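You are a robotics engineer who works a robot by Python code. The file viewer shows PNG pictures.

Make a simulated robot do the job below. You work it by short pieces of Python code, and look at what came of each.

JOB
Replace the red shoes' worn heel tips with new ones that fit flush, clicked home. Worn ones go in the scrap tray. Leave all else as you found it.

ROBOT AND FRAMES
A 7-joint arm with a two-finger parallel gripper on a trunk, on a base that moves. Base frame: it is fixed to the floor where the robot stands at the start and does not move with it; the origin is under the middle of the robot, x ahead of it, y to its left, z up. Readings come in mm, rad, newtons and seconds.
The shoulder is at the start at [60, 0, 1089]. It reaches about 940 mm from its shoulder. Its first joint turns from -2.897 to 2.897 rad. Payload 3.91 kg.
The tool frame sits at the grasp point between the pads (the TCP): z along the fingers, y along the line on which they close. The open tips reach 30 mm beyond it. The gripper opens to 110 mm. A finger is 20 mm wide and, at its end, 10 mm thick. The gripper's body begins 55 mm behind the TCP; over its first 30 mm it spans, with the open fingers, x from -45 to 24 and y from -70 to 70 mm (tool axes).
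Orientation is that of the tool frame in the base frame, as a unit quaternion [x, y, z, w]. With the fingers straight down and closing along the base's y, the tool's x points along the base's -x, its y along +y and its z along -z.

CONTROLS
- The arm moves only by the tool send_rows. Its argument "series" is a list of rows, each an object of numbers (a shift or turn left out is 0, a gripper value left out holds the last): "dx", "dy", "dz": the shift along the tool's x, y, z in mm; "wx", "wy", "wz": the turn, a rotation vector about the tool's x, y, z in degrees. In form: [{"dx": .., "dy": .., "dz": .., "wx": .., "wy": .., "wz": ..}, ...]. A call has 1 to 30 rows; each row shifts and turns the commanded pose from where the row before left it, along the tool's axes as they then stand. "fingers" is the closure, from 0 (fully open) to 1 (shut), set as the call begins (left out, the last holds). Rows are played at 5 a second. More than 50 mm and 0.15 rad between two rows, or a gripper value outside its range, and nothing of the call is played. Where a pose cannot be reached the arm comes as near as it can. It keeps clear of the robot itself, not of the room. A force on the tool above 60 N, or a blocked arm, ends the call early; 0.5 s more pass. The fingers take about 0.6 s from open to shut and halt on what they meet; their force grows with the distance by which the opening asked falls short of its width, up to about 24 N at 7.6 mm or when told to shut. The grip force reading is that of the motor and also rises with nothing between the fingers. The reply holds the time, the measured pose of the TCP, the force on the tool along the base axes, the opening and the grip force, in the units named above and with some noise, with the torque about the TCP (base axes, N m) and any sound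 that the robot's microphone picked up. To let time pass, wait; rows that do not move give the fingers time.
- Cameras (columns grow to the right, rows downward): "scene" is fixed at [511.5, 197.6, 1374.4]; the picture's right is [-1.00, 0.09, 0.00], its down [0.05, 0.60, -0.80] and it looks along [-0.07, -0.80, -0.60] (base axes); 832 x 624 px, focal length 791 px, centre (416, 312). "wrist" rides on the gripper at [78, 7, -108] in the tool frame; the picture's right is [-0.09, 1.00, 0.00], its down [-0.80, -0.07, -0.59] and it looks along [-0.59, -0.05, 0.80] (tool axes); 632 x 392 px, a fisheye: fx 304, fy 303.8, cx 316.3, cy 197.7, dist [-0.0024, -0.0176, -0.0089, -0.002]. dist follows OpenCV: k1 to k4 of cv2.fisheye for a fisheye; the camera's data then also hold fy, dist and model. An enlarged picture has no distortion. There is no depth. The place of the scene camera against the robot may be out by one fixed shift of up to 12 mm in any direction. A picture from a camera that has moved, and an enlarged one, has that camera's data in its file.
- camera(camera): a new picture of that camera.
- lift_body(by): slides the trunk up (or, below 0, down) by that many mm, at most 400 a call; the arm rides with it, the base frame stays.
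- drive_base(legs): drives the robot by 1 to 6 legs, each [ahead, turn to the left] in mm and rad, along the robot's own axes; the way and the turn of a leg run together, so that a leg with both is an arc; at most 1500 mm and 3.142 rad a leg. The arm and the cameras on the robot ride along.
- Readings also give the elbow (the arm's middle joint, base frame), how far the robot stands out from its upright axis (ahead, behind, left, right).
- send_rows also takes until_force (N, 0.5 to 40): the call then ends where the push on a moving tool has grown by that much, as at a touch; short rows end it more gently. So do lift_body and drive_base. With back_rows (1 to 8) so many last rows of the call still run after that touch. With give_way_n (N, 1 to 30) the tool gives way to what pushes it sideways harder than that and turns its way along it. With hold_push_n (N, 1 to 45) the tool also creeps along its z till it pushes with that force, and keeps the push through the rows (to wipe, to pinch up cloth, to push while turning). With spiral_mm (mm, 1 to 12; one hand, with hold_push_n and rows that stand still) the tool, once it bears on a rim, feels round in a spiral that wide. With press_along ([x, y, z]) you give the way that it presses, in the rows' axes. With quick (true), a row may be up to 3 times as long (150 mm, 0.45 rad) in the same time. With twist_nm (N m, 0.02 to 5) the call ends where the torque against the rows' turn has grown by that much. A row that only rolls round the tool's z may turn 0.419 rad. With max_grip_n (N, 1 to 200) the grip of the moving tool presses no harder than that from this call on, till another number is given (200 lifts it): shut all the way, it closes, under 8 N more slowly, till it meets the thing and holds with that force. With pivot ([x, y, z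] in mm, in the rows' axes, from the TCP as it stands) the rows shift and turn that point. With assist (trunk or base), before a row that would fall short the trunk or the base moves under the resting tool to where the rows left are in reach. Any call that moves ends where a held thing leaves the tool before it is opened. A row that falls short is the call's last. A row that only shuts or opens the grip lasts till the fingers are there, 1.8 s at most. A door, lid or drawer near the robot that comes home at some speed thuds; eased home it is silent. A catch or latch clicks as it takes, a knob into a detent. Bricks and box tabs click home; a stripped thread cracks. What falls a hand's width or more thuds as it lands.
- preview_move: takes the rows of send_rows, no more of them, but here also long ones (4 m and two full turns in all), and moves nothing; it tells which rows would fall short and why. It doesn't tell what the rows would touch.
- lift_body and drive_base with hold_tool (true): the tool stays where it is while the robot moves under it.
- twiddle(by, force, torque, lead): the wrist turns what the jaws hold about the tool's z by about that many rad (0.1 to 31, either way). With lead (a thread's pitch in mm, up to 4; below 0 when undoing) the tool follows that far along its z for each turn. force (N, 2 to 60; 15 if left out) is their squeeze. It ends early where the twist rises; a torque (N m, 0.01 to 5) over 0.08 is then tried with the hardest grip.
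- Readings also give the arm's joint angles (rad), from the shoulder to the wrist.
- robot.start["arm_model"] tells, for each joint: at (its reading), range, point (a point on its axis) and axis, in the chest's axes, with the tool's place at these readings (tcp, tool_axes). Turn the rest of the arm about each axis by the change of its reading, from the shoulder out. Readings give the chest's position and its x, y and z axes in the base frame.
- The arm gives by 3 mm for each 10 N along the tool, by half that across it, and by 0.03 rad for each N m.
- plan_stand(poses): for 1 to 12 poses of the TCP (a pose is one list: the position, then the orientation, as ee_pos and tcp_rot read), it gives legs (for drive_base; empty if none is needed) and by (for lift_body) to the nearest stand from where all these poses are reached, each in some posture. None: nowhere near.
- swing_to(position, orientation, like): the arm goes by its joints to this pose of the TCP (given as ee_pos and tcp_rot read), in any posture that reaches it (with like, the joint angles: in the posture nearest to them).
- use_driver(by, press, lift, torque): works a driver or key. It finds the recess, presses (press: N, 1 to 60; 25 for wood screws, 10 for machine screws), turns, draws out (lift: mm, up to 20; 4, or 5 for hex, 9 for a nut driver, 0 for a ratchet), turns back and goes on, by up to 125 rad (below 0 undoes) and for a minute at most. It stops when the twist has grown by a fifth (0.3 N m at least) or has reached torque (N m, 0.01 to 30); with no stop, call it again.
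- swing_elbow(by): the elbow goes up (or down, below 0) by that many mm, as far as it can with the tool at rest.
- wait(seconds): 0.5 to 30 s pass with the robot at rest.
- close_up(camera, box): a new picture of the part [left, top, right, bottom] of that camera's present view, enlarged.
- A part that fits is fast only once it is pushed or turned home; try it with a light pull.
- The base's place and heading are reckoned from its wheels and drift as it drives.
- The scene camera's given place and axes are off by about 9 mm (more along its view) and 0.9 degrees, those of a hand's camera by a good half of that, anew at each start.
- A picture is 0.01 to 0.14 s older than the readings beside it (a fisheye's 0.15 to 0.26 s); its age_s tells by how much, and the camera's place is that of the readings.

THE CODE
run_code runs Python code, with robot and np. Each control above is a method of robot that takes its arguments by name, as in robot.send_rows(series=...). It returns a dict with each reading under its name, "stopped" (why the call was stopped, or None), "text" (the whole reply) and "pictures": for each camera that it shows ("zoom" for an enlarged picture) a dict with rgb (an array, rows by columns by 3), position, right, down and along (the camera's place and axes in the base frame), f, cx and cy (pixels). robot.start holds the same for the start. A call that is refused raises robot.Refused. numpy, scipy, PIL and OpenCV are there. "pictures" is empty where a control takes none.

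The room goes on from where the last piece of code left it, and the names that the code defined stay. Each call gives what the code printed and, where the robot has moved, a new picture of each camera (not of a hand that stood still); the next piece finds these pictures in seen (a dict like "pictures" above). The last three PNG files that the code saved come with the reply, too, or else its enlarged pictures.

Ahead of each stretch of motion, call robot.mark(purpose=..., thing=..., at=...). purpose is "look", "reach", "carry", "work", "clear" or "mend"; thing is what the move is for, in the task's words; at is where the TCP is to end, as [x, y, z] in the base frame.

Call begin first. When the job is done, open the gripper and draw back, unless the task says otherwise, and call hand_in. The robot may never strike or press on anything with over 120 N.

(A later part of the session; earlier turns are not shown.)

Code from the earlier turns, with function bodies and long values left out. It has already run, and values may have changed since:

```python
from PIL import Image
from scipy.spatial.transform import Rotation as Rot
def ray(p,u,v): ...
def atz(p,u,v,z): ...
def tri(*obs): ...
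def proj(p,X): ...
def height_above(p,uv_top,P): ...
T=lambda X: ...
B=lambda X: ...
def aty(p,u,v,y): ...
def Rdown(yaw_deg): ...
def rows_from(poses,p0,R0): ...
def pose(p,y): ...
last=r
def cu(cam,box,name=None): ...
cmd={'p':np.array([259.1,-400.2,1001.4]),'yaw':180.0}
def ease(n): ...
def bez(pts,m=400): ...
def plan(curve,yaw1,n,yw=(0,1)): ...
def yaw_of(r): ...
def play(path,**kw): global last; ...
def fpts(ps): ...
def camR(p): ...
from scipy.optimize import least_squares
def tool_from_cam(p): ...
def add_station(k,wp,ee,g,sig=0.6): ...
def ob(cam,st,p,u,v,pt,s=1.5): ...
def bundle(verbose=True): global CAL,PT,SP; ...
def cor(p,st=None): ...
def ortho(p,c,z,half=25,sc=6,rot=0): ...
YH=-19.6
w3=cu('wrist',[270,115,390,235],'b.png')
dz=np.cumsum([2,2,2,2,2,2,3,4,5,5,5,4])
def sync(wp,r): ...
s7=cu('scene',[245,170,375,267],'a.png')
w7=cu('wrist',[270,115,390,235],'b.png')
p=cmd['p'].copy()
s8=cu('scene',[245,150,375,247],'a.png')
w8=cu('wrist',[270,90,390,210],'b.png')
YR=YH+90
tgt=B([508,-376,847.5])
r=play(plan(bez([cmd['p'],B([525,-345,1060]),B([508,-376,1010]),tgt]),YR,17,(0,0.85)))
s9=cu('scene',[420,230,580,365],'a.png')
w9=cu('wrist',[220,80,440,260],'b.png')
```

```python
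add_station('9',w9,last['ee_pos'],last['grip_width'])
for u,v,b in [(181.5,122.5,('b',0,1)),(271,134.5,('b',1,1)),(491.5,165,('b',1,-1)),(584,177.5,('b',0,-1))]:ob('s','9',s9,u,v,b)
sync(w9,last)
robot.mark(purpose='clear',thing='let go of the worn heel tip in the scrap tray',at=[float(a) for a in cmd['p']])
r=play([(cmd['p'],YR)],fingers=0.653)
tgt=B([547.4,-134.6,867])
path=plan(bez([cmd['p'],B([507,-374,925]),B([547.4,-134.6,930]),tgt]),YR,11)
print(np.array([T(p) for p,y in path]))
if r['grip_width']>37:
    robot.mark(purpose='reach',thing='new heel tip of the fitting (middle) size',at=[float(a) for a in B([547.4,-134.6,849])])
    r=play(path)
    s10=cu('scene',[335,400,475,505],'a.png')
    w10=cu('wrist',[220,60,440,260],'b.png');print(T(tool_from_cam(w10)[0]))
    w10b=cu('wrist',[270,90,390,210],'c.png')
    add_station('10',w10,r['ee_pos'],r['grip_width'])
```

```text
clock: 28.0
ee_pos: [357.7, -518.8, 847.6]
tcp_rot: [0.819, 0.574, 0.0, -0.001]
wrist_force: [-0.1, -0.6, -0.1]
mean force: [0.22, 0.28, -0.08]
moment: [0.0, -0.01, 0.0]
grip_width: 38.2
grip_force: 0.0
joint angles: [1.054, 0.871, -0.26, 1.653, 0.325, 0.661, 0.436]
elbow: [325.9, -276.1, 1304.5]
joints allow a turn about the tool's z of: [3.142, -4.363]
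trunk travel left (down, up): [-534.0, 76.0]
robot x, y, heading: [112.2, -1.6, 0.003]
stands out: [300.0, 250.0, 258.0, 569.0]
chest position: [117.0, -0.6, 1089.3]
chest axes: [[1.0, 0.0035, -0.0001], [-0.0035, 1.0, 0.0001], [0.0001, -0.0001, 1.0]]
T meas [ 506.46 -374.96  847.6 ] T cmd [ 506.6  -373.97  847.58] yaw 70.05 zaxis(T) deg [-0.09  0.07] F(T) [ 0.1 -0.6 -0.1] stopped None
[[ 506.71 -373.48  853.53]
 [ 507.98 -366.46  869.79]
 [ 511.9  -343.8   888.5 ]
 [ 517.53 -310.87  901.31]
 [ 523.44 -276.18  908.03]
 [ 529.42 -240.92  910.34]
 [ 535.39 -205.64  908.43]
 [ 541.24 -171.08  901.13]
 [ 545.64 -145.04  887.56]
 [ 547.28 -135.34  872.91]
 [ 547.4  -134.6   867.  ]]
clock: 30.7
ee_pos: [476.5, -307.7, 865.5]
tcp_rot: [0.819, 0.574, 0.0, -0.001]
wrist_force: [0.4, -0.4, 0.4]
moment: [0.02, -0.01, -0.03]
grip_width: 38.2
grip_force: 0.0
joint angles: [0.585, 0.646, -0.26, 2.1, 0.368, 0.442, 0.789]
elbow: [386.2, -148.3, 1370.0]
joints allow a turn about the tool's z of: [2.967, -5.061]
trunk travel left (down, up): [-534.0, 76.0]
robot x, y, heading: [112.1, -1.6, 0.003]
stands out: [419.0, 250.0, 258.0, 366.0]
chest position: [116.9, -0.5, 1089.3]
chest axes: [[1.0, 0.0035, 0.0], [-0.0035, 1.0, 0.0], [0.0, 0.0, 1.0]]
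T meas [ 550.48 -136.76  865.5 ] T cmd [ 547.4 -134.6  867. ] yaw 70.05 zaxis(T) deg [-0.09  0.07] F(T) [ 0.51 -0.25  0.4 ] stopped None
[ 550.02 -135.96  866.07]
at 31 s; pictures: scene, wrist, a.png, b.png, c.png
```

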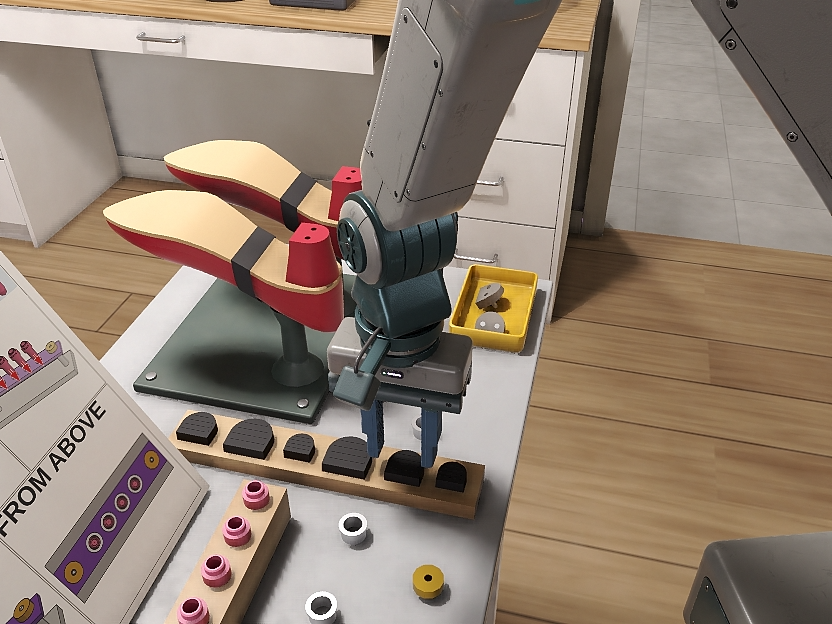

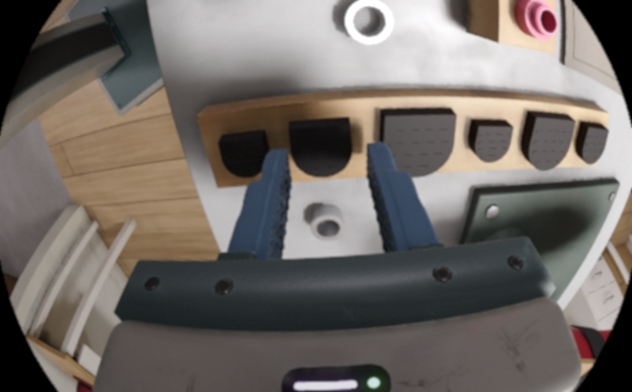

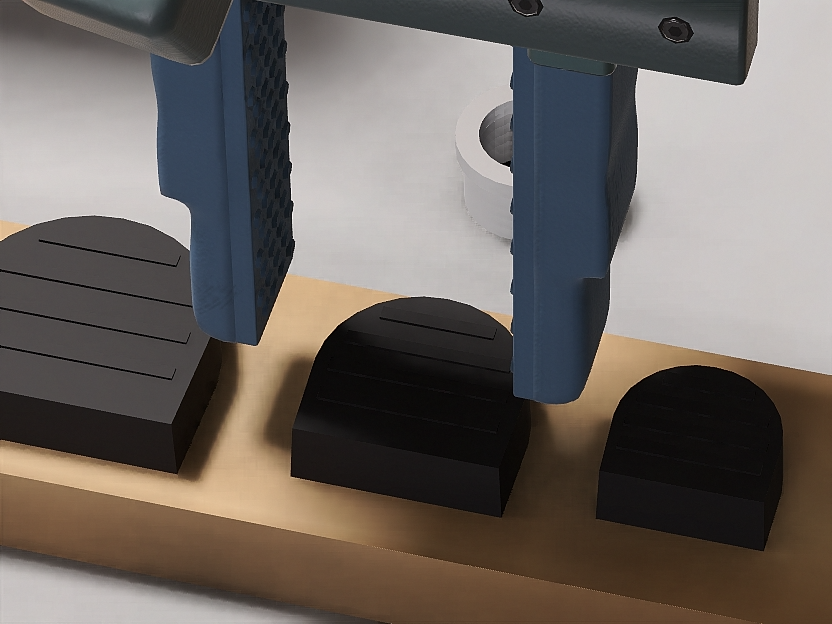

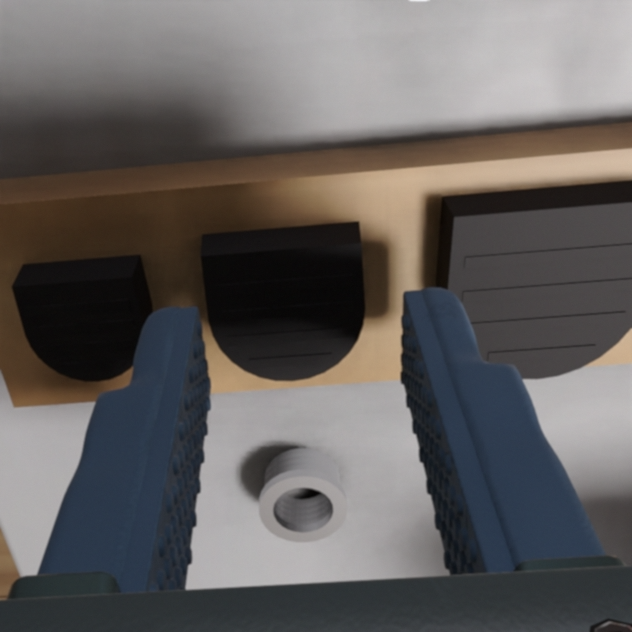

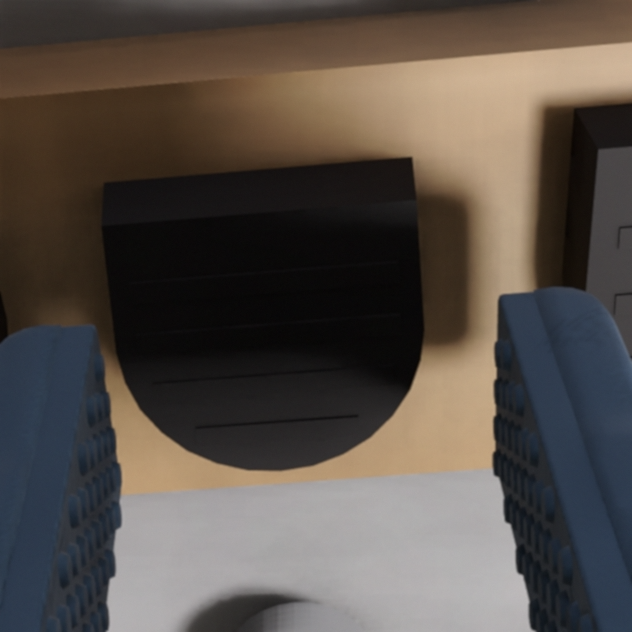

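```python
for n,u,v in [('T5m',103,227),('T5p',417,200),('T5mb',105,183),('T5pb',412,157),('T4m',598,148)]:ob('w','10',w10b,u,v,n)
for n,u,v in [('T6m',12,287),('bush',303,507),('R2',13,406)]:ob('w','10',w10,u,v,n)
ob('w','10',w10b,95,325,('f',1,-1));ob('w','10',w10b,499,294,('f',1,1))
ob('s',None,s10,502,517,'T5mb');ob('s',None,s10,291,476,'T5pb')
ob('s','10',s10,256,346,('f',1,1),2);ob('s','10',s10,514,398,('f',1,-1),2);ob('s','10',s10,676,29.5,('b',0,-1))
bundle()
for n in ('T5m','T5p','T5mb','T5pb','T6p','T4m'):print(n,SP['10'][1].T@(PT[n]-SP['10'][0]))
Rt=SP['10'][1];print(np.degrees(np.arctan2(Rt[1,0],Rt[0,0])))
X=aty(cor(s10),585,385,T(SP['10'][0])[1]+8);print('outer',Rt.T@(B(X)-SP['10'][0]))
Image.fromarray((255*(w10b['rgb']/255.)**0.45).astype(np.uint8)).save('a.png')
```

```text
scene [ -4.   -16.37  -5.32   4.38  -3.    -0.71] wrist [-0.33 -5.84  2.81  3.37  2.93 -5.3 ] fing [  9.78   0.91  29.96  23.93 -64.65  45.67  25.06] cost 45.696874538185554
0 [ 1.24 -0.3  -0.15 -0.34 -0.11  0.16] [ 261.98 -333.54 1001.83]
A [ 0.14 -0.32 -0.08 -0.2   0.39 -0.  ] [ 374.18 -294.83 1001.36]
1 [-0.43  0.15  0.1  -1.06 -0.55  3.75] [ 663.96 -367.79 1069.77]
2 [ 0.09  0.27  0.42  0.19  0.61 -1.21] [ 662.44 -369.45 1015.94]
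3 [-0.6  -0.11  0.23  0.01 -0.03  0.01] [ 662.54 -368.16 1015.49]
4 [-0.11 -0.42 -0.05  0.02 -0.03  0.17] [ 664.21 -367.56 1054.79]
6 [ 0.43 -0.3  -0.43 -0.12  0.14 -0.36] [ 666.19 -249.93 1020.35]
7 [ 0.05  0.51 -0.14 -0.06 -0.03 -0.12] [ 664.06 -248.62 1016.68]
8 [ 0.09 -0.09  0.04  0.11 -0.09  0.18] [ 662.28 -247.55 1053.95]
9 [ 0.56  0.25 -0.41 -0.11  0.05 -0.04] [ 507.04 -373.56  847.17]
10 [-0.39  0.16  0.34 -0.3   0.48 -0.27] [ 549.79 -136.25  866.19]
H1A [ 679.09 -232.85  995.46]
H1B [ 678.77 -264.69  995.52]
H1C [ 679.59 -232.29  984.88]
H1E [ 679.22 -265.31  984.95]
H1h1 [ 664.46 -240.63  985.  ]
H1h2 [ 664.27 -256.74  984.98]
H1n1 [ 664.66 -240.66  995.99]
H1n2 [ 664.59 -256.57  995.67]
H2A [ 677.84 -352.35  995.42]
H2B [ 677.45 -384.29  995.42]
H2C [ 678.38 -351.79  984.91]
H2D [ 683.99 -345.87  942.38]
H2E [ 677.86 -384.81  984.86]
H2h1 [ 663.21 -360.13  984.95]
H2h2 [ 663.05 -376.2   984.9 ]
H2n1 [ 663.19 -360.25  995.64]
H2n2 [ 663.13 -376.17  995.51]
R1 [ 478.08 -108.73  817.25]
R2 [ 477.6  -158.08  817.27]
R3 [ 776.36 -161.09  817.26]
T1m [ 735.26 -121.33  827.63]
T1p [ 767.08 -121.52  827.64]
T2m [ 677.57 -117.32  827.62]
T2p [ 717.39 -117.5   827.61]
T3m [ 635.53 -123.66  827.65]
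T3p [ 660.23 -123.77  827.63]
T4m [ 580.72 -116.14  827.6 ]
T4p [ 620.56 -116.67  827.57]
T5m [ 530.88 -119.55  827.62]
T5mb [ 530.33 -119.13  817.09]
T5p [ 562.79 -119.75  827.61]
T5pb [ 563.22 -119.31  817.25]
T6m [ 491.29 -122.32  827.65]
T6p [ 516.02 -122.29  827.61]
board [720.42 -85.99 804.14]
bush [ 545.49 -201.26  813.82]
resid w 1 H2n2 [-0.04 -2.04]
resid s None board [-2.65  0.  ]
T5m [ 16.4  -19.08  38.62]
T5p [16.63 12.83 38.58]
T5mb [ 16.8  -19.62  49.15]
T5pb [17.06 13.27 48.94]
T6p [ 13.46 -33.9   38.64]
T4m [20.48 30.71 38.57]
70.33034960161088
outer [  7.56 -30.11  27.05]
at 31 s; pictures: a.png
```

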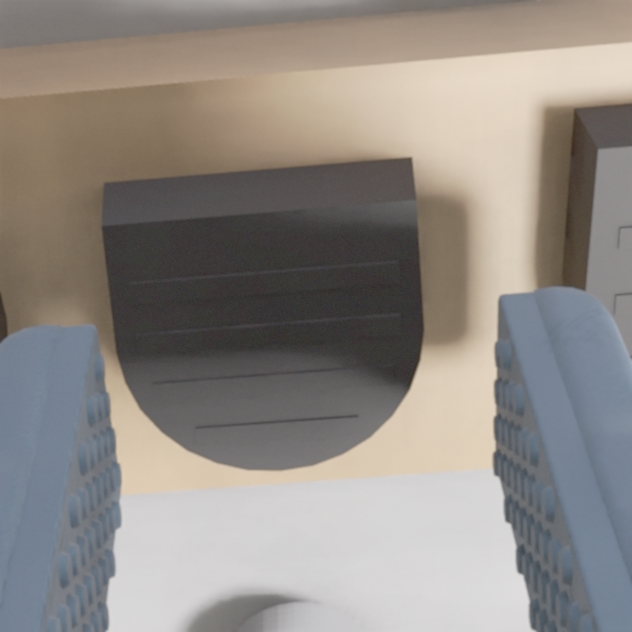

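```python
cmd['p']=SP['10'][0].copy();cmd['yaw']=70.33
YR=70.65
tgt=B([548.1,-134.65,849.0])
robot.mark(purpose='reach',thing='new heel tip of the fitting (middle) size',at=[float(a) for a in tgt])
r=play([(tgt+[0,0,h],YR) for h in (13.5,9.5,5.5,2,0)],until_force=4)
s11=cu('scene',[335,400,475,505],'a.png')
w11=cu('wrist',[270,90,390,210]);print(T(tool_from_cam(w11)[0]))
def gam(p,name,g=0.5):Image.fromarray((255*(p['rgb']/255.)**g).astype(np.uint8)).save(name)
gam(w11,'b.png')
```

```text
clock: 32.0
ee_pos: [473.3, -305.8, 846.8]
tcp_rot: [0.815, 0.579, 0.0, 0.0]
wrist_force: [0.6, 0.9, -1.0]
moment: [0.0, -0.01, 0.01]
grip_width: 38.2
grip_force: 0.1
joint angles: [0.607, 0.679, -0.234, 2.105, 0.384, 0.4, 0.763]
elbow: [392.5, -157.9, 1362.3]
joints allow a turn about the tool's z of: [2.967, -5.061]
trunk travel left (down, up): [-534.0, 76.0]
robot x, y, heading: [112.2, -1.6, 0.003]
stands out: [417.0, 250.0, 258.0, 364.0]
chest position: [117.1, -0.7, 1089.3]
chest axes: [[1.0, 0.0035, -0.0001], [-0.0035, 1.0, 0.0002], [0.0002, -0.0002, 1.0]]
T meas [ 546.84 -136.    846.8 ] T cmd [ 548.1  -134.65  849.  ] yaw 70.78 zaxis(T) deg [0. 0.] F(T) [ 0.28  1.05 -1.  ] stopped None
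[ 547.38 -135.75  848.97]
at 32 s; pictures: scene, wrist, a.png, b.png
```

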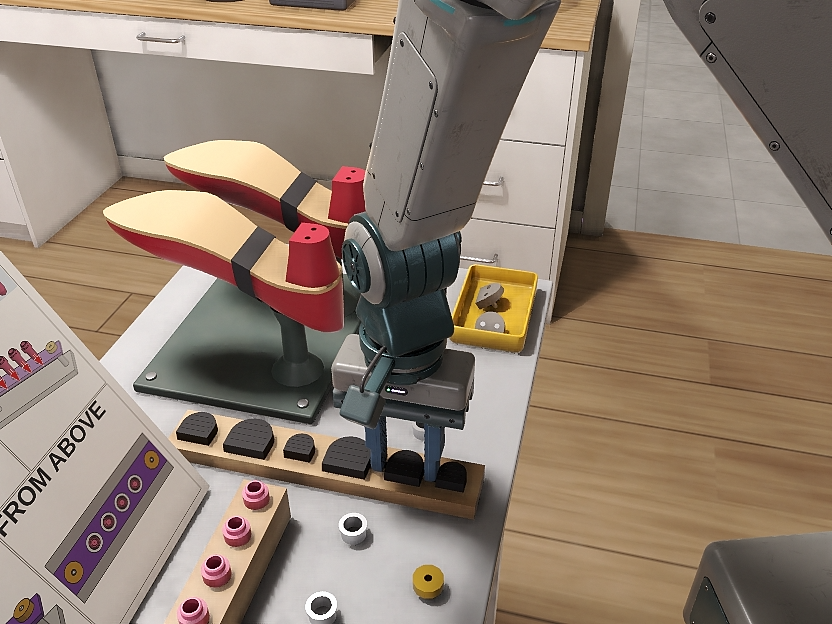

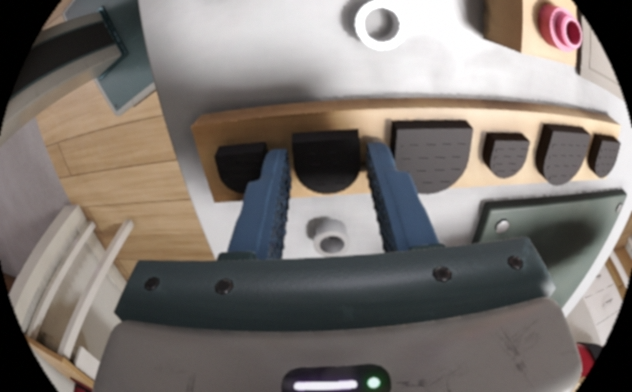

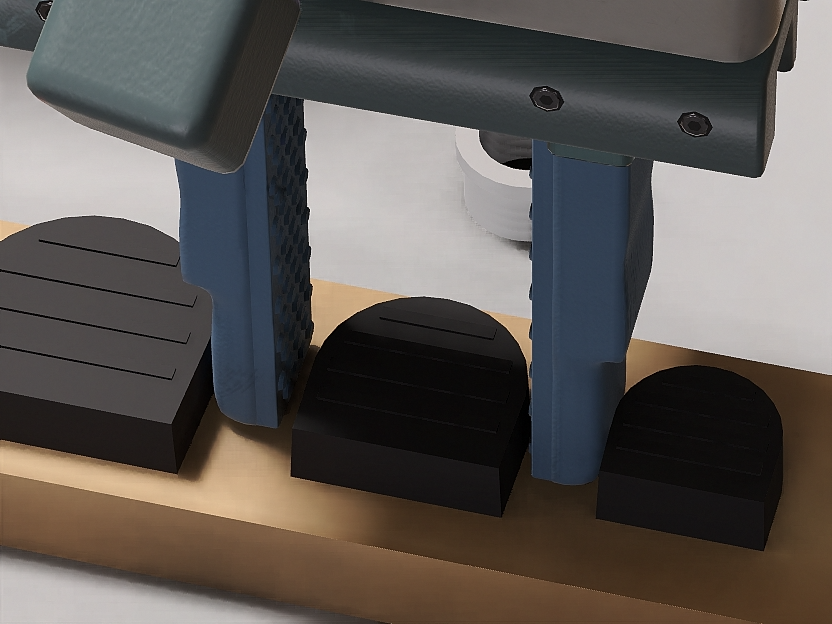

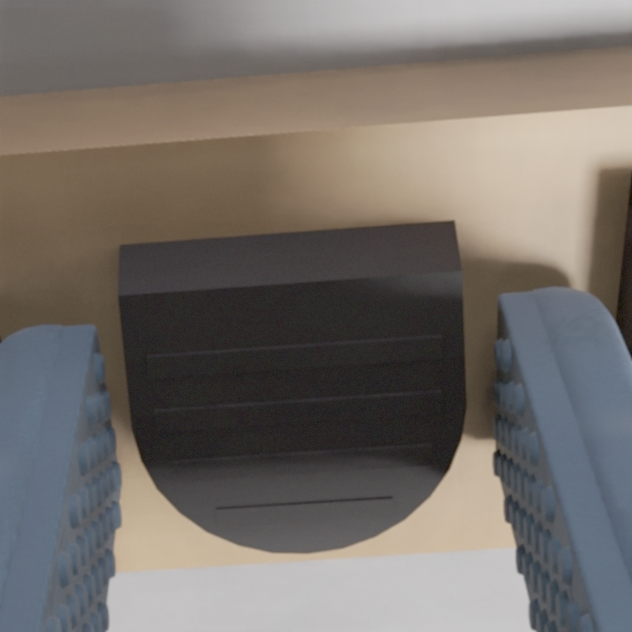

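```python
add_station('11',w11,last['ee_pos'],last['grip_width'])
for n,u,v in [('T5m',119,295),('T5p',462,270),('T5mb',121,245),('T5pb',455,221)]:ob('w','11',w11,u,v,n)
ob('s','11',s11,277,429,('f',1,1),2);ob('s','11',s11,532,479,('f',1,-1),2);ob('s','11',s11,696,124,('b',0,-1));ob('s','11',s11,546.5,99,('b',1,-1))
bundle(False)
print(T(SP['11'][0]))
for n in ('T5m','T5p','T5mb','T5pb','T6p','T4m'):print(n,SP['11'][1].T@(PT[n]-SP['11'][0]))
```

```text
[ 547.14 -136.33  848.47]
T5m [ 17.   -16.2   21.03]
T5p [16.89 15.51 21.02]
T5mb [ 17.28 -16.76  31.68]
T5pb [17.28 15.97 31.3 ]
T6p [ 14.1  -31.2   21.02]
T4m [20.49 33.53 21.  ]
at 32 s; pictures: none, as the robot has not moved
```

```python
cmd['p']=SP['11'][0].copy();p=cmd['p'].copy()
r=play([(p,YR)],fingers=1.0)
if 31.5<r['grip_width']<34:
    robot.mark(purpose='carry',thing='new heel tip to the far red shoe',at=[float(a) for a in B([660.8,-368.15,1016.4])])
    r=play([(p+[0,0,h],YR) for h in (3,7,12,17,22)],until_force=20)
s12=cu('scene',[335,400,475,505],'a.png')
w12=cu('wrist',[270,90,390,210]);print(T(tool_from_cam(w12)[0]));gam(w12,'b.png')
```

```text
clock: 32.6
ee_pos: [473.3, -305.8, 846.9]
tcp_rot: [0.815, 0.579, 0.0, 0.0]
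wrist_force: [-0.1, 0.0, 0.5]
mean force: [-0.47, 0.0, 0.81]
moment: [0.03, 0.0, 0.02]
grip_width: 32.4
grip_force: 23.9
joint angles: [0.607, 0.679, -0.236, 2.105, 0.384, 0.4, 0.763]
elbow: [391.8, -159.6, 1362.1]
joints allow a turn about the tool's z of: [2.967, -5.061]
trunk travel left (down, up): [-534.0, 76.0]
robot x, y, heading: [112.2, -1.6, 0.003]
stands out: [417.0, 250.0, 258.0, 364.0]
chest position: [117.0, -0.5, 1089.3]
chest axes: [[1.0, 0.0035, 0.0], [-0.0035, 1.0, 0.0], [0.0, 0.0, 1.0]]
T meas [ 546.84 -136.    846.9 ] T cmd [ 547.14 -136.33  848.47] yaw 70.78 zaxis(T) deg [0. 0.] F(T) [-0.09 -0.03  0.5 ] stopped None
clock: 34.0
ee_pos: [474.3, -307.2, 872.3]
tcp_rot: [0.815, 0.579, 0.0, 0.0]
wrist_force: [0.7, -0.6, 0.2]
moment: [-0.02, 0.0, -0.01]
grip_width: 32.4
grip_force: 23.9
joint angles: [0.583, 0.628, -0.267, 2.107, 0.363, 0.452, 0.78]
elbow: [382.5, -144.9, 1374.8]
joints allow a turn about the tool's z of: [2.967, -5.061]
trunk travel left (down, up): [-534.0, 76.0]
robot x, y, heading: [112.2, -1.6, 0.003]
stands out: [417.0, 250.0, 258.0, 366.0]
chest position: [117.0, -0.6, 1089.3]
chest axes: [[1.0, 0.0035, 0.0], [-0.0035, 1.0, 0.0001], [0.0, -0.0001, 1.0]]
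T meas [ 548.24 -137.    872.3 ] T cmd [ 547.14 -136.33  870.47] yaw 70.78 zaxis(T) deg [0. 0.] F(T) [ 0.86 -0.34  0.2 ] stopped None
[ 548.01 -136.29  871.44]
at 34 s; pictures: scene, wrist, a.png, b.png
```

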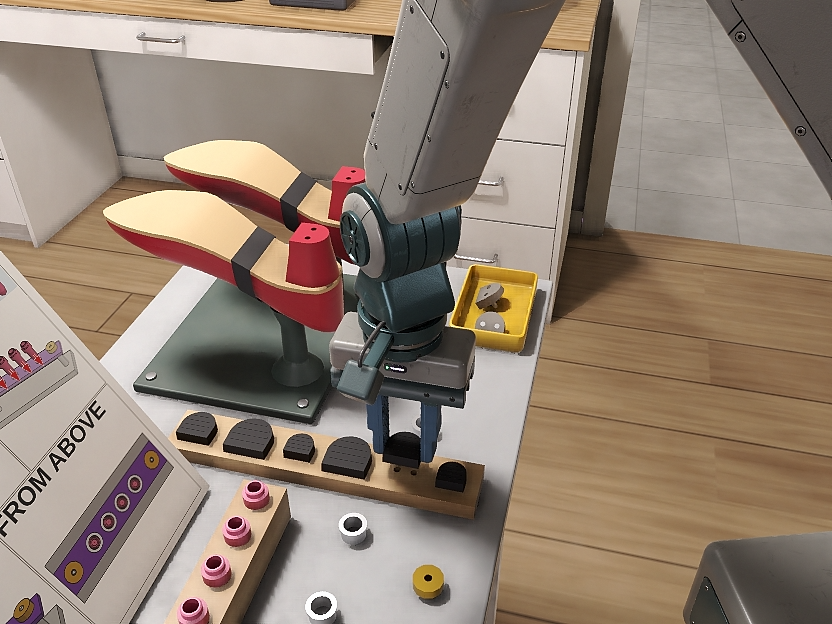

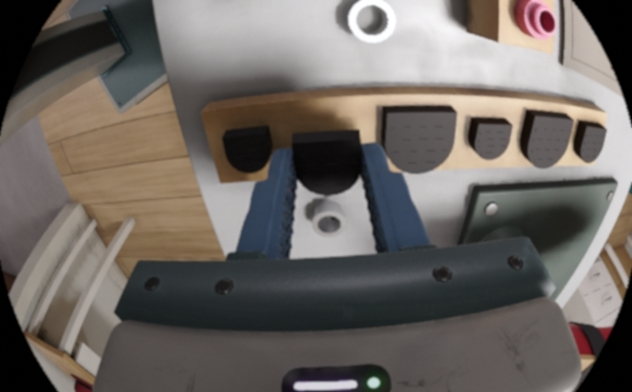

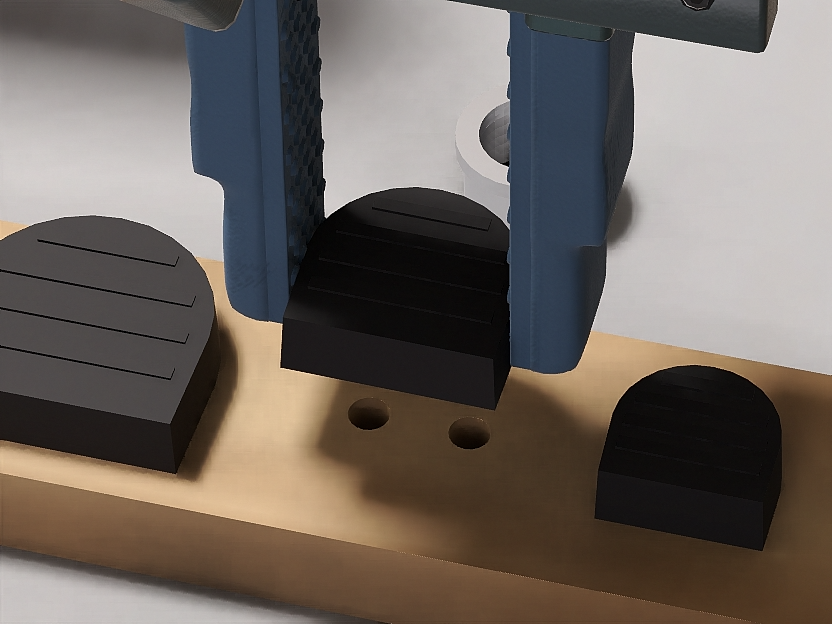

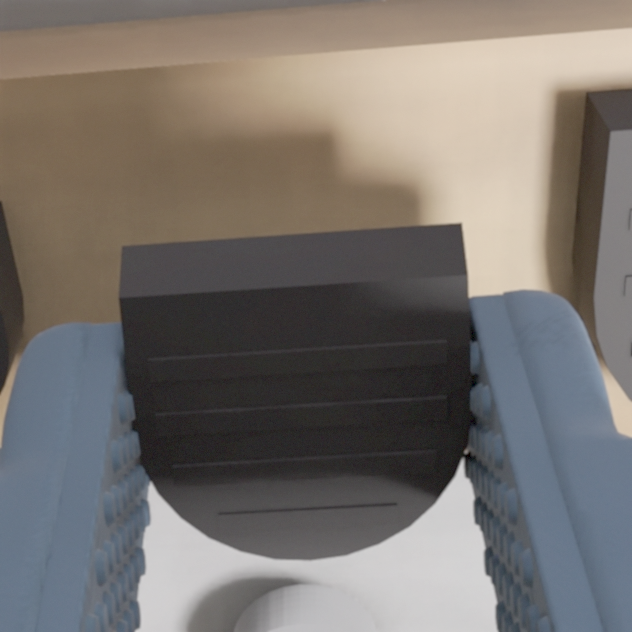

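```python
print('rack holes',T(atz(cor(s12),369,413.5,817.2)),T(atz(cor(s12),469,433,817.2)))
TM=np.array([[14.55,-15.95,-10.5],[14.55,15.95,-10.5],[15.05,-16.5,0],[15.05,16.5,0]])
def wproj(p,Xt):
    c=(np.atleast_2d(Xt)-CAL['wo'])@CAL['wR'];return np.stack([p['cx']+p['f']*c[:,0]/c[:,2],p['cy']+p['f']*c[:,1]/c[:,2]],1)
def inhand(p,uv,M=TM,z0=None,zs=0.3):
    def f(x):
        e=(wproj(p,Rot.from_rotvec([0,0,np.radians(x[3])]).apply(M)+x[:3])-np.array(uv)).ravel()
        return np.r_[e,(x[2]-z0)/zs] if z0 is not None else e
    s=least_squares(f,[0,0,31,0]);return s.x,s.fun
print('worn2',inhand(w3,[(118,182),(473,155),(119,127),(466,101)]))
print('worn1',inhand(w7,[(120,179),(472,152),(121,125),(464,98)]))
print('before',inhand(w11,[(119,295),(462,270),(121,245),(455,221)]))
print('new',inhand(w12,[(120,298),(468,274),(123,247),(461,224)]))
add_station('12',w12,last['ee_pos'],last['grip_width'])
sync(w12,last)
tgt=B([661.0,-368.15,1038])
path=plan(bez([cmd['p'],B([548,-137,1000]),B([575,-300,1085]),B([661,-368,1085]),tgt]),YH-0.1,18,(0.08,0.88))
print(np.array([np.r_[T(p),y] for p,y in path]))
robot.mark(purpose='carry',thing='new heel tip to the far red shoe',at=[float(a) for a in B([661,-368.15,1016.4])])
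r=play(path)
s13=cu('scene',[285,115,415,212],'a.png')
w13=cu('wrist',[270,90,390,210]);print(T(tool_from_cam(w13)[0]));gam(w13,'b.png',0.7)
add_station('13',w13,last['ee_pos'],last['grip_width'])
```

```text
rack holes [ 554.76 -133.84  817.2 ] [ 538.88 -133.64  817.2 ]
worn2 (array([ 0.84, -0.12, 30.18,  0.04]), array([-0.14, -0.16, -0.01,  0.36,  0.18,  0.16, -0.02, -0.37]))
worn1 (array([ 0.43, -0.05, 31.61, -0.1 ]), array([-0.1 ,  0.  , -0.54,  0.02,  0.09,  0.01,  0.58, -0.03]))
before (array([ 1.43, -0.4 , 33.56,  0.27]), array([ 0.47,  0.72, -0.46,  1.26, -0.19, -0.79,  0.18, -1.3 ]))
new (array([ 1.97, -0.11, 31.67,  0.51]), array([ 0.97,  0.64, -0.25,  1.18, -0.74, -0.72, -0.02, -1.21]))
[[ 548.11 -136.65  875.94   70.65]
 [ 548.27 -137.65  888.37   70.65]
 [ 549.04 -141.76  908.72   68.39]
 [ 550.85 -150.33  932.06   60.86]
 [ 553.7  -162.15  953.82   53.33]
 [ 557.58 -176.52  973.83   45.8 ]
 [ 562.5  -192.83  992.05   38.27]
 [ 568.48 -210.61 1008.49   30.75]
 [ 575.53 -229.5  1023.17   23.22]
 [ 583.7  -249.22 1036.08   15.69]
 [ 593.07 -269.53 1047.11    8.16]
 [ 603.73 -290.22 1056.07    0.63]
 [ 615.82 -311.06 1062.52   -6.9 ]
 [ 629.47 -331.67 1065.61  -14.43]
 [ 644.63 -351.23 1063.27  -19.7 ]
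 [ 656.8  -364.32 1053.23  -19.7 ]
 [ 660.74 -367.92 1042.14  -19.7 ]
 [ 661.   -368.15 1038.    -19.7 ]]
clock: 38.0
ee_pos: [505.3, -560.8, 1037.0]
tcp_rot: [0.985, -0.17, 0.002, -0.001]
wrist_force: [0.8, 0.3, -0.6]
moment: [0.04, -0.03, 0.0]
grip_width: 32.4
grip_force: 23.6
joint angles: [0.721, 0.929, -0.698, 1.054, 0.562, 1.333, 2.152]
elbow: [400.3, -228.1, 1295.4]
joints allow a turn about the tool's z of: [1.047, -5.76]
trunk travel left (down, up): [-534.0, 76.0]
robot x, y, heading: [112.1, -1.6, 0.003]
stands out: [484.0, 250.0, 258.0, 624.0]
chest position: [117.0, -0.5, 1088.5]
chest axes: [[1.0, 0.0035, -0.0001], [-0.0035, 1.0, 0.0001], [0.0001, -0.0001, 1.0]]
T meas [ 659.71 -366.89 1037.  ] T cmd [ 661.   -368.15 1038.  ] yaw -19.58 zaxis(T) deg [0.21 0.15] F(T) [ 0.66  0.54 -0.6 ] stopped None
[ 659.05 -366.16 1036.52]
at 38 s; pictures: scene, wrist, a.png, b.png
```

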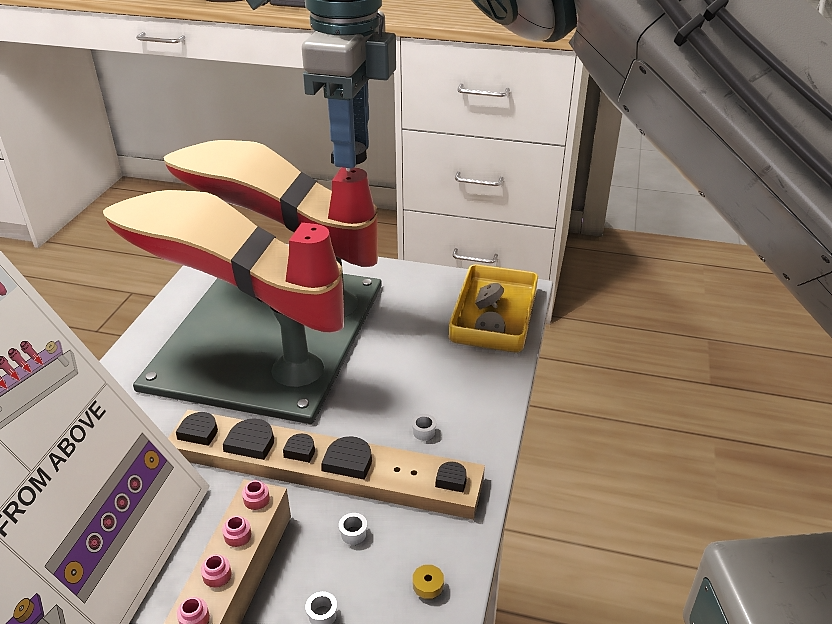

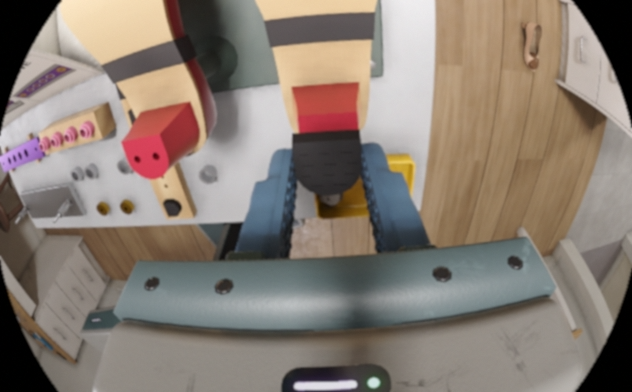

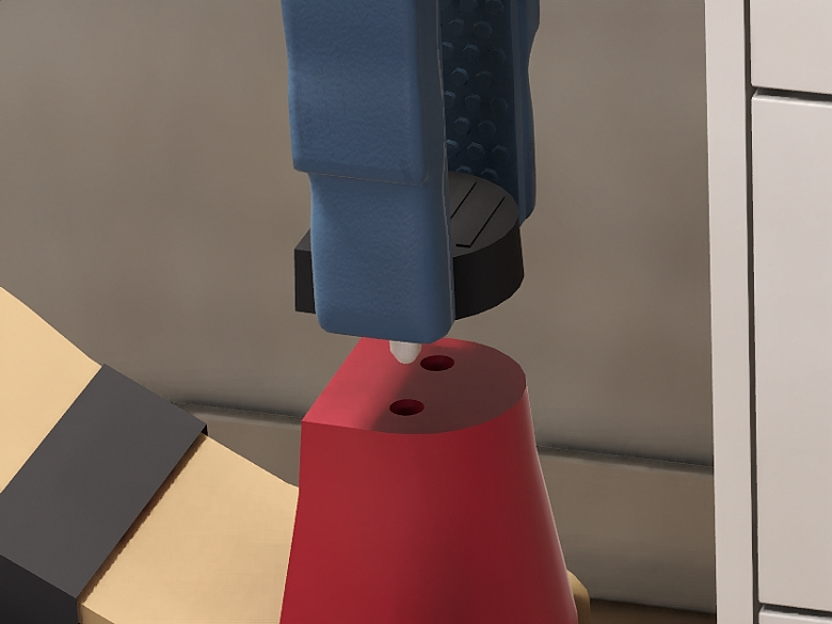

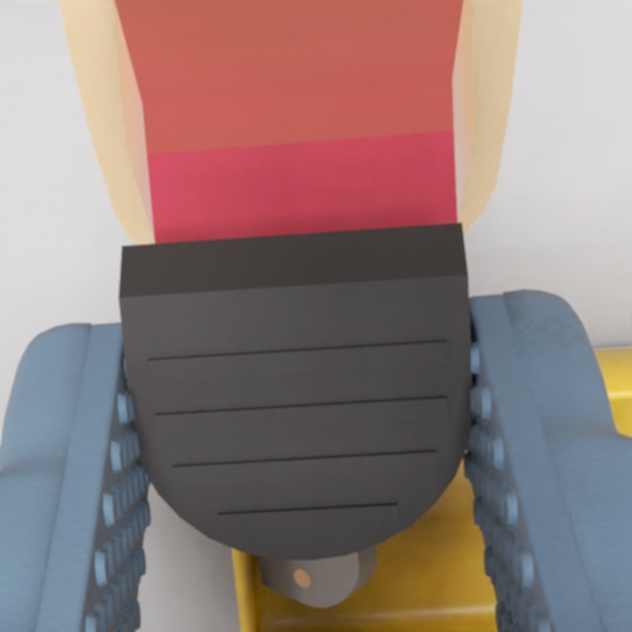

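```python
from scipy.ndimage import map_coordinates,gaussian_filter
def edge(p,a,b,w=5,n=40):
    im=gaussian_filter(p['rgb'].astype(float),(1,1,0));a=np.array(a,float);b=np.array(b,float)
    d=(b-a)/np.linalg.norm(b-a);nn=np.array([-d[1],d[0]]);s=np.linspace(-w,w,10*w+1);P=[]
    for t in np.linspace(0.1,0.9,n):
        q=a+(b-a)*t;xy=q[None]+s[:,None]*nn-0.5
        pr=np.stack([map_coordinates(im[...,c],[xy[:,1],xy[:,0]],order=1) for c in range(3)],1)
        g=np.linalg.norm(np.gradient(pr,axis=0),axis=1);g=np.clip(g-0.5*g.max(),0,None)
        P.append(q+nn*(g@s)/g.sum())
    P=np.array(P);t=(P-a)@d;o=(P-a)@nn;k=np.polyfit(t,o,1)
    return a+nn*k[1],b+nn*np.polyval(k,np.linalg.norm(b-a))
e_heel=edge(w13,(148,155),(453,130));e_tip=edge(w13,(123,247),(461,224));e_top=edge(w13,(120,297),(468,274));print(e_heel,e_tip,e_top)
ob('w','13',w13,*e_heel[0],'H2C');ob('w','13',w13,*e_heel[1],'H2E');ob('s','13',s13,455,319,('f',-1,-1),3)
ob('w','13',w13,*e_top[0],'N13a');ob('s',None,s13,295,250,'N13a');ob('w','13',w13,*e_tip[0],'N13c');ob('s',None,s13,295,311,'N13c')
bundle(False)
pt,Rt=SP['13'];print(T(pt),np.degrees(np.arctan2(Rt[1,0],Rt[0,0])),np.degrees(T(Rt[:,2])))
for n in ('N13a','N13c','H2A','H2C','H2E','H2h1','H2h2'):print(n,T(PT[n]),Rt.T@(PT[n]-pt))
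def edge_world(p,st,e,z):
    a,b=[T(atz(cor(p,st),*q,z)) for q in e];return (a+b)/2,np.linalg.norm(a-b),np.degrees(np.arctan2(b[0]-a[0],a[1]-b[1]))
print('heel',edge_world(w13,'13',e_heel,984.9));print('tip',edge_world(w13,'13',e_tip,PT['N13c'][2]));print('top',edge_world(w13,'13',e_top,PT['N13a'][2]))
print('peg',aty(cor(s13),406,360,T(pt)[1]+8.1))
```

```text
(array([147.95, 154.45]), array([453.01, 130.07])) (array([122.93, 245.92]), array([460.91, 222.71])) (array([120.03, 297.47]), array([468.06, 274.9 ]))
[ 659.78 -366.55 1037.13] -19.43391557619648 [  0.06   0.05 -57.3 ]
N13a [ 676.58 -350.62 1015.57] [ 16.62 -16.07  21.59]
N13c [ 677.1  -350.22 1005.22] [ 17.13 -16.46  31.94]
H2A [ 677.83 -352.29  995.34] [ 17.86 -14.39  41.82]
H2C [ 678.37 -351.73  984.83] [ 18.39 -14.95  52.34]
H2E [ 677.86 -384.74  984.77] [18.19 18.07 52.37]
H2h1 [ 663.17 -360.07  984.86] [ 3.27 -6.46 52.28]
H2h2 [ 663.   -376.15  984.81] [ 3.25  9.62 52.32]
heel (array([ 678.23, -368.19,  984.9 ]), np.float64(32.89184508378263), np.float64(-0.5859723415273805))
tip (array([ 676.73, -366.73, 1005.22]), np.float64(32.97219700313733), np.float64(-1.0673677849995866))
top (array([ 676.2 , -366.68, 1015.57]), np.float64(32.087085665111026), np.float64(-1.1982976130330754))
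peg [ 662.14 -358.45  994.23]
at 38 s; pictures: none, as the robot has not moved
```

```python
cmd['p']=pt.copy();cmd['yaw']=-19.43
Y2=-18.93
tgt=pt+B([1.25,-1.6,-7.3])
robot.mark(purpose='carry',thing='new heel tip onto the far red shoe',at=[float(a) for a in pt+B([1.25,-1.6,-20.4])])
r=play([(tgt+[0,0,3],Y2),(tgt,Y2)],until_force=5)
s14=cu('scene',[285,115,415,212],'a.png')
w14=cu('wrist',[270,90,390,210]);print(T(tool_from_cam(w14)[0]));gam(w14,'b.png',0.7)
add_station('14',w14,last['ee_pos'],last['grip_width'])
```

```text
clock: 38.9
ee_pos: [507.5, -563.1, 1030.3]
tcp_rot: [0.985, -0.17, 0.001, -0.001]
wrist_force: [-0.4, -0.2, -0.3]
moment: [0.01, 0.03, -0.03]
grip_width: 32.4
grip_force: 23.8
joint angles: [0.724, 0.941, -0.695, 1.051, 0.565, 1.325, 2.15]
elbow: [404.8, -232.1, 1290.1]
joints allow a turn about the tool's z of: [1.047, -5.76]
trunk travel left (down, up): [-534.0, 76.0]
robot x, y, heading: [112.2, -1.6, 0.003]
stands out: [485.0, 250.0, 258.0, 626.0]
chest position: [117.1, -0.7, 1088.5]
chest axes: [[1.0, 0.0035, -0.0001], [-0.0035, 1.0, 0.0002], [0.0001, -0.0002, 1.0]]
T meas [ 662.54 -368.35 1030.3 ] T cmd [ 661.03 -368.15 1029.83] yaw -19.58 zaxis(T) deg [0.1  0.13] F(T) [-0.31 -0.32 -0.3 ] stopped None
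[ 661.65 -368.41 1030.88]
at 39 s; pictures: scene, wrist, a.png, b.png
```

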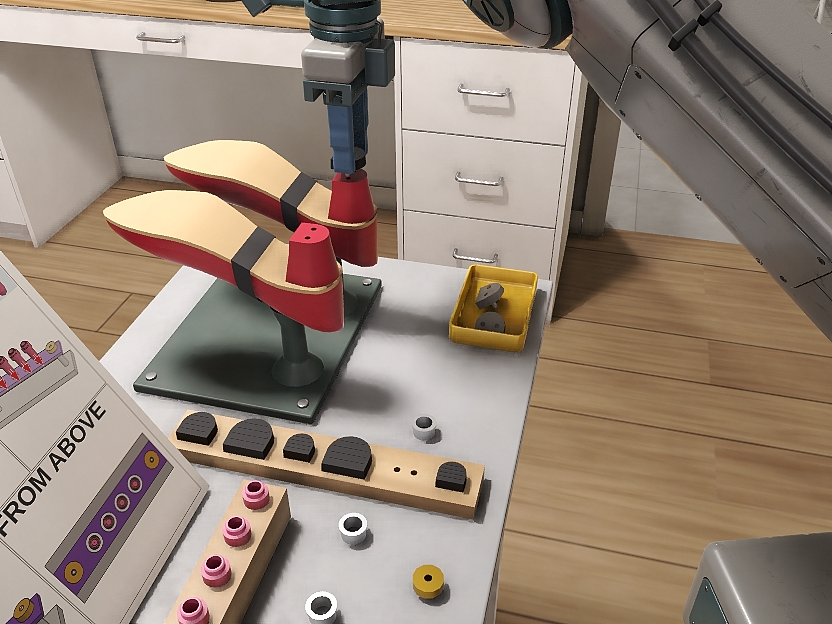

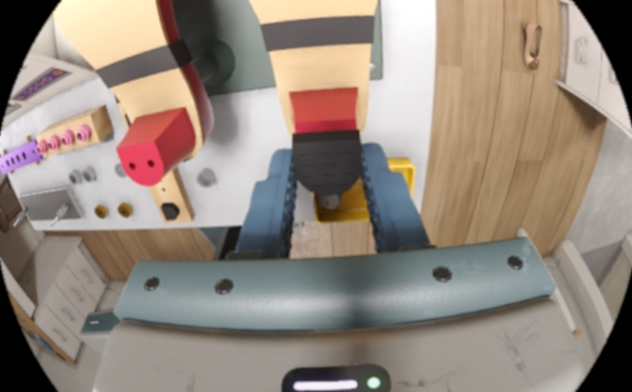

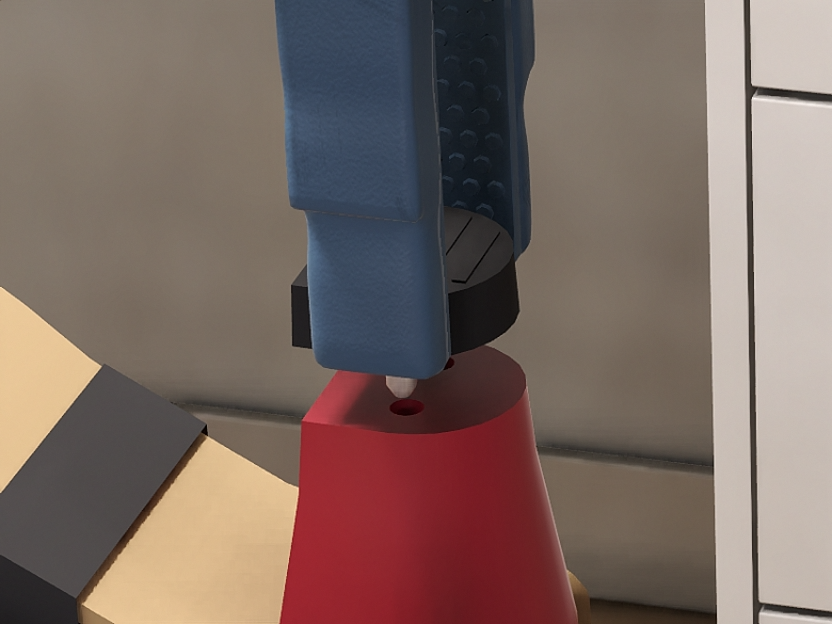

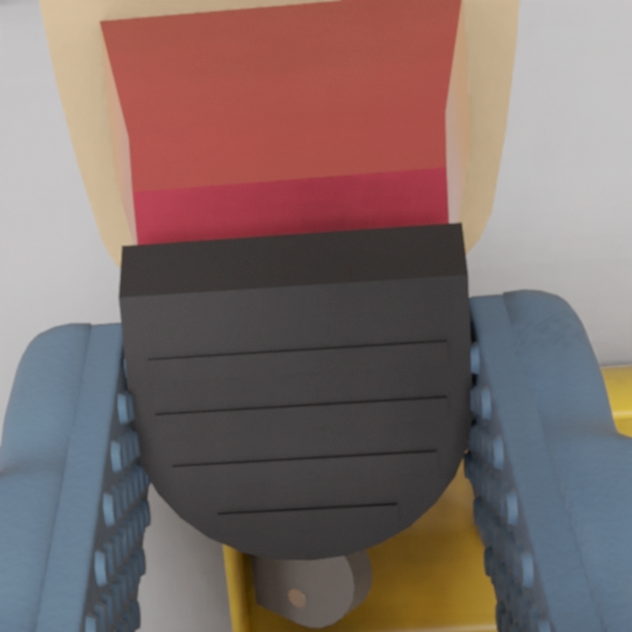

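```python
def align(k,w,s,heel_px,tip_px,top_px,s_top,s_bot,s_f,s_peg,H):
    e_heel=edge(w,*heel_px);e_tip=edge(w,*tip_px);e_top=edge(w,*top_px)
    ob('w',k,w,*e_heel[0],H+'C');ob('w',k,w,*e_heel[1],H+'E');ob('s',k,s,*s_f,('f',-1,-1),3)
    ob('w',k,w,*e_top[0],f'N{k}a');ob('s',None,s,*s_top,f'N{k}a');ob('w',k,w,*e_tip[0],f'N{k}c');ob('s',None,s,*s_bot,f'N{k}c')
    bundle(False)
    pt,Rt=SP[k];print(T(pt),np.degrees(np.arctan2(Rt[1,0],Rt[0,0])),np.degrees(T(Rt[:,2])))
    for n in (f'N{k}a',f'N{k}c',H+'A',H+'C',H+'h1'):print(n,T(PT[n]),Rt.T@(PT[n]-pt))
    print('heel',edge_world(w,k,e_heel,PT[H+'C'][2]));print('tip',edge_world(w,k,e_tip,PT[f'N{k}c'][2]));print('top',edge_world(w,k,e_top,PT[f'N{k}a'][2]))
    if s_peg:print('peg',aty(cor(s),*s_peg,T(pt)[1]+8.1))
    return pt
pt=align('14',w14,s14,((133,191),(446,167)),((123,247),(461,224)),((120,297),(468,274)),(291,286),(292,346),(451,354),(402,395),'H2')
```

```text
[ 661.43 -368.03 1030.68] -19.477113009060236 [  0.09   0.11 -57.3 ]
N14a [ 678.05 -352.   1008.66] [ 16.42 -16.15  22.07]
N14c [ 678.58 -351.61  998.31] [ 16.94 -16.53  32.43]
H2A [ 677.94 -352.33  995.35] [ 16.3  -15.8   35.38]
H2C [ 678.48 -351.76  984.83] [ 16.82 -16.35  45.9 ]
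H2h1 [ 663.25 -360.12  984.86] [ 1.68 -7.84 45.84]
heel (array([ 678.38, -368.21,  984.83]), np.float64(32.89962554168643), np.float64(-0.6465872195610225))
tip (array([ 678.21, -368.18,  998.31]), np.float64(33.09023570439974), np.float64(-1.073034953400944))
top (array([ 677.64, -368.14, 1008.66]), np.float64(32.21349141841051), np.float64(-1.1879023809419433))
peg [ 663.73 -359.93  987.12]
at 39 s; pictures: none, as the robot has not moved
```

```python
cmd['p']=pt.copy();cmd['yaw']=-19.48;Y2=-19.15
dd=np.cumsum([2,2,2,2,2,1.5,1.5,1.2,1.2,1.2,1.2,1.2,1,1])
robot.mark(purpose='work',thing='press the new heel tip home on the far red shoe',at=[float(a) for a in pt-[0,0,13.5]])
r=play([(pt+B([-0.15,0,-d]),Y2) for d in dd],until_force=26)
s15=cu('scene',[285,115,415,212],'a.png')
w15=cu('wrist',[270,90,390,210]);print(T(tool_from_cam(w15)[0]));gam(w15,'b.png',0.7)
```

```text
clock: 41.9
ee_pos: [506.5, -564.0, 1015.4]
tcp_rot: [0.986, -0.165, 0.002, 0.0]
wrist_force: [0.4, 0.3, 13.3]
moment: [0.01, -0.02, -0.06]
grip_width: 32.4
grip_force: 23.5
joint angles: [0.723, 0.949, -0.688, 1.075, 0.572, 1.29, 2.135]
elbow: [406.1, -231.1, 1286.1]
joints allow a turn about the tool's z of: [1.047, -5.76]
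trunk travel left (down, up): [-534.0, 76.0]
robot x, y, heading: [112.2, -1.6, 0.003]
stands out: [484.0, 250.0, 258.0, 625.0]
chest position: [116.6, 1.6, 1089.4]
chest axes: [[1.0, 0.0035, 0.0005], [-0.0035, 1.0, -0.0008], [-0.0005, 0.0008, 1.0]]
heard: snap
T meas [ 661.88 -369.53 1015.4 ] T cmd [ 661.28 -368.03 1009.68] yaw -19.0 zaxis(T) deg [0.23 0.04] F(T) [ 0.28  0.41 13.3 ] stopped None
[ 661.15 -368.88 1016.81]
at 42 s; pictures: scene, wrist, a.png, b.png
```

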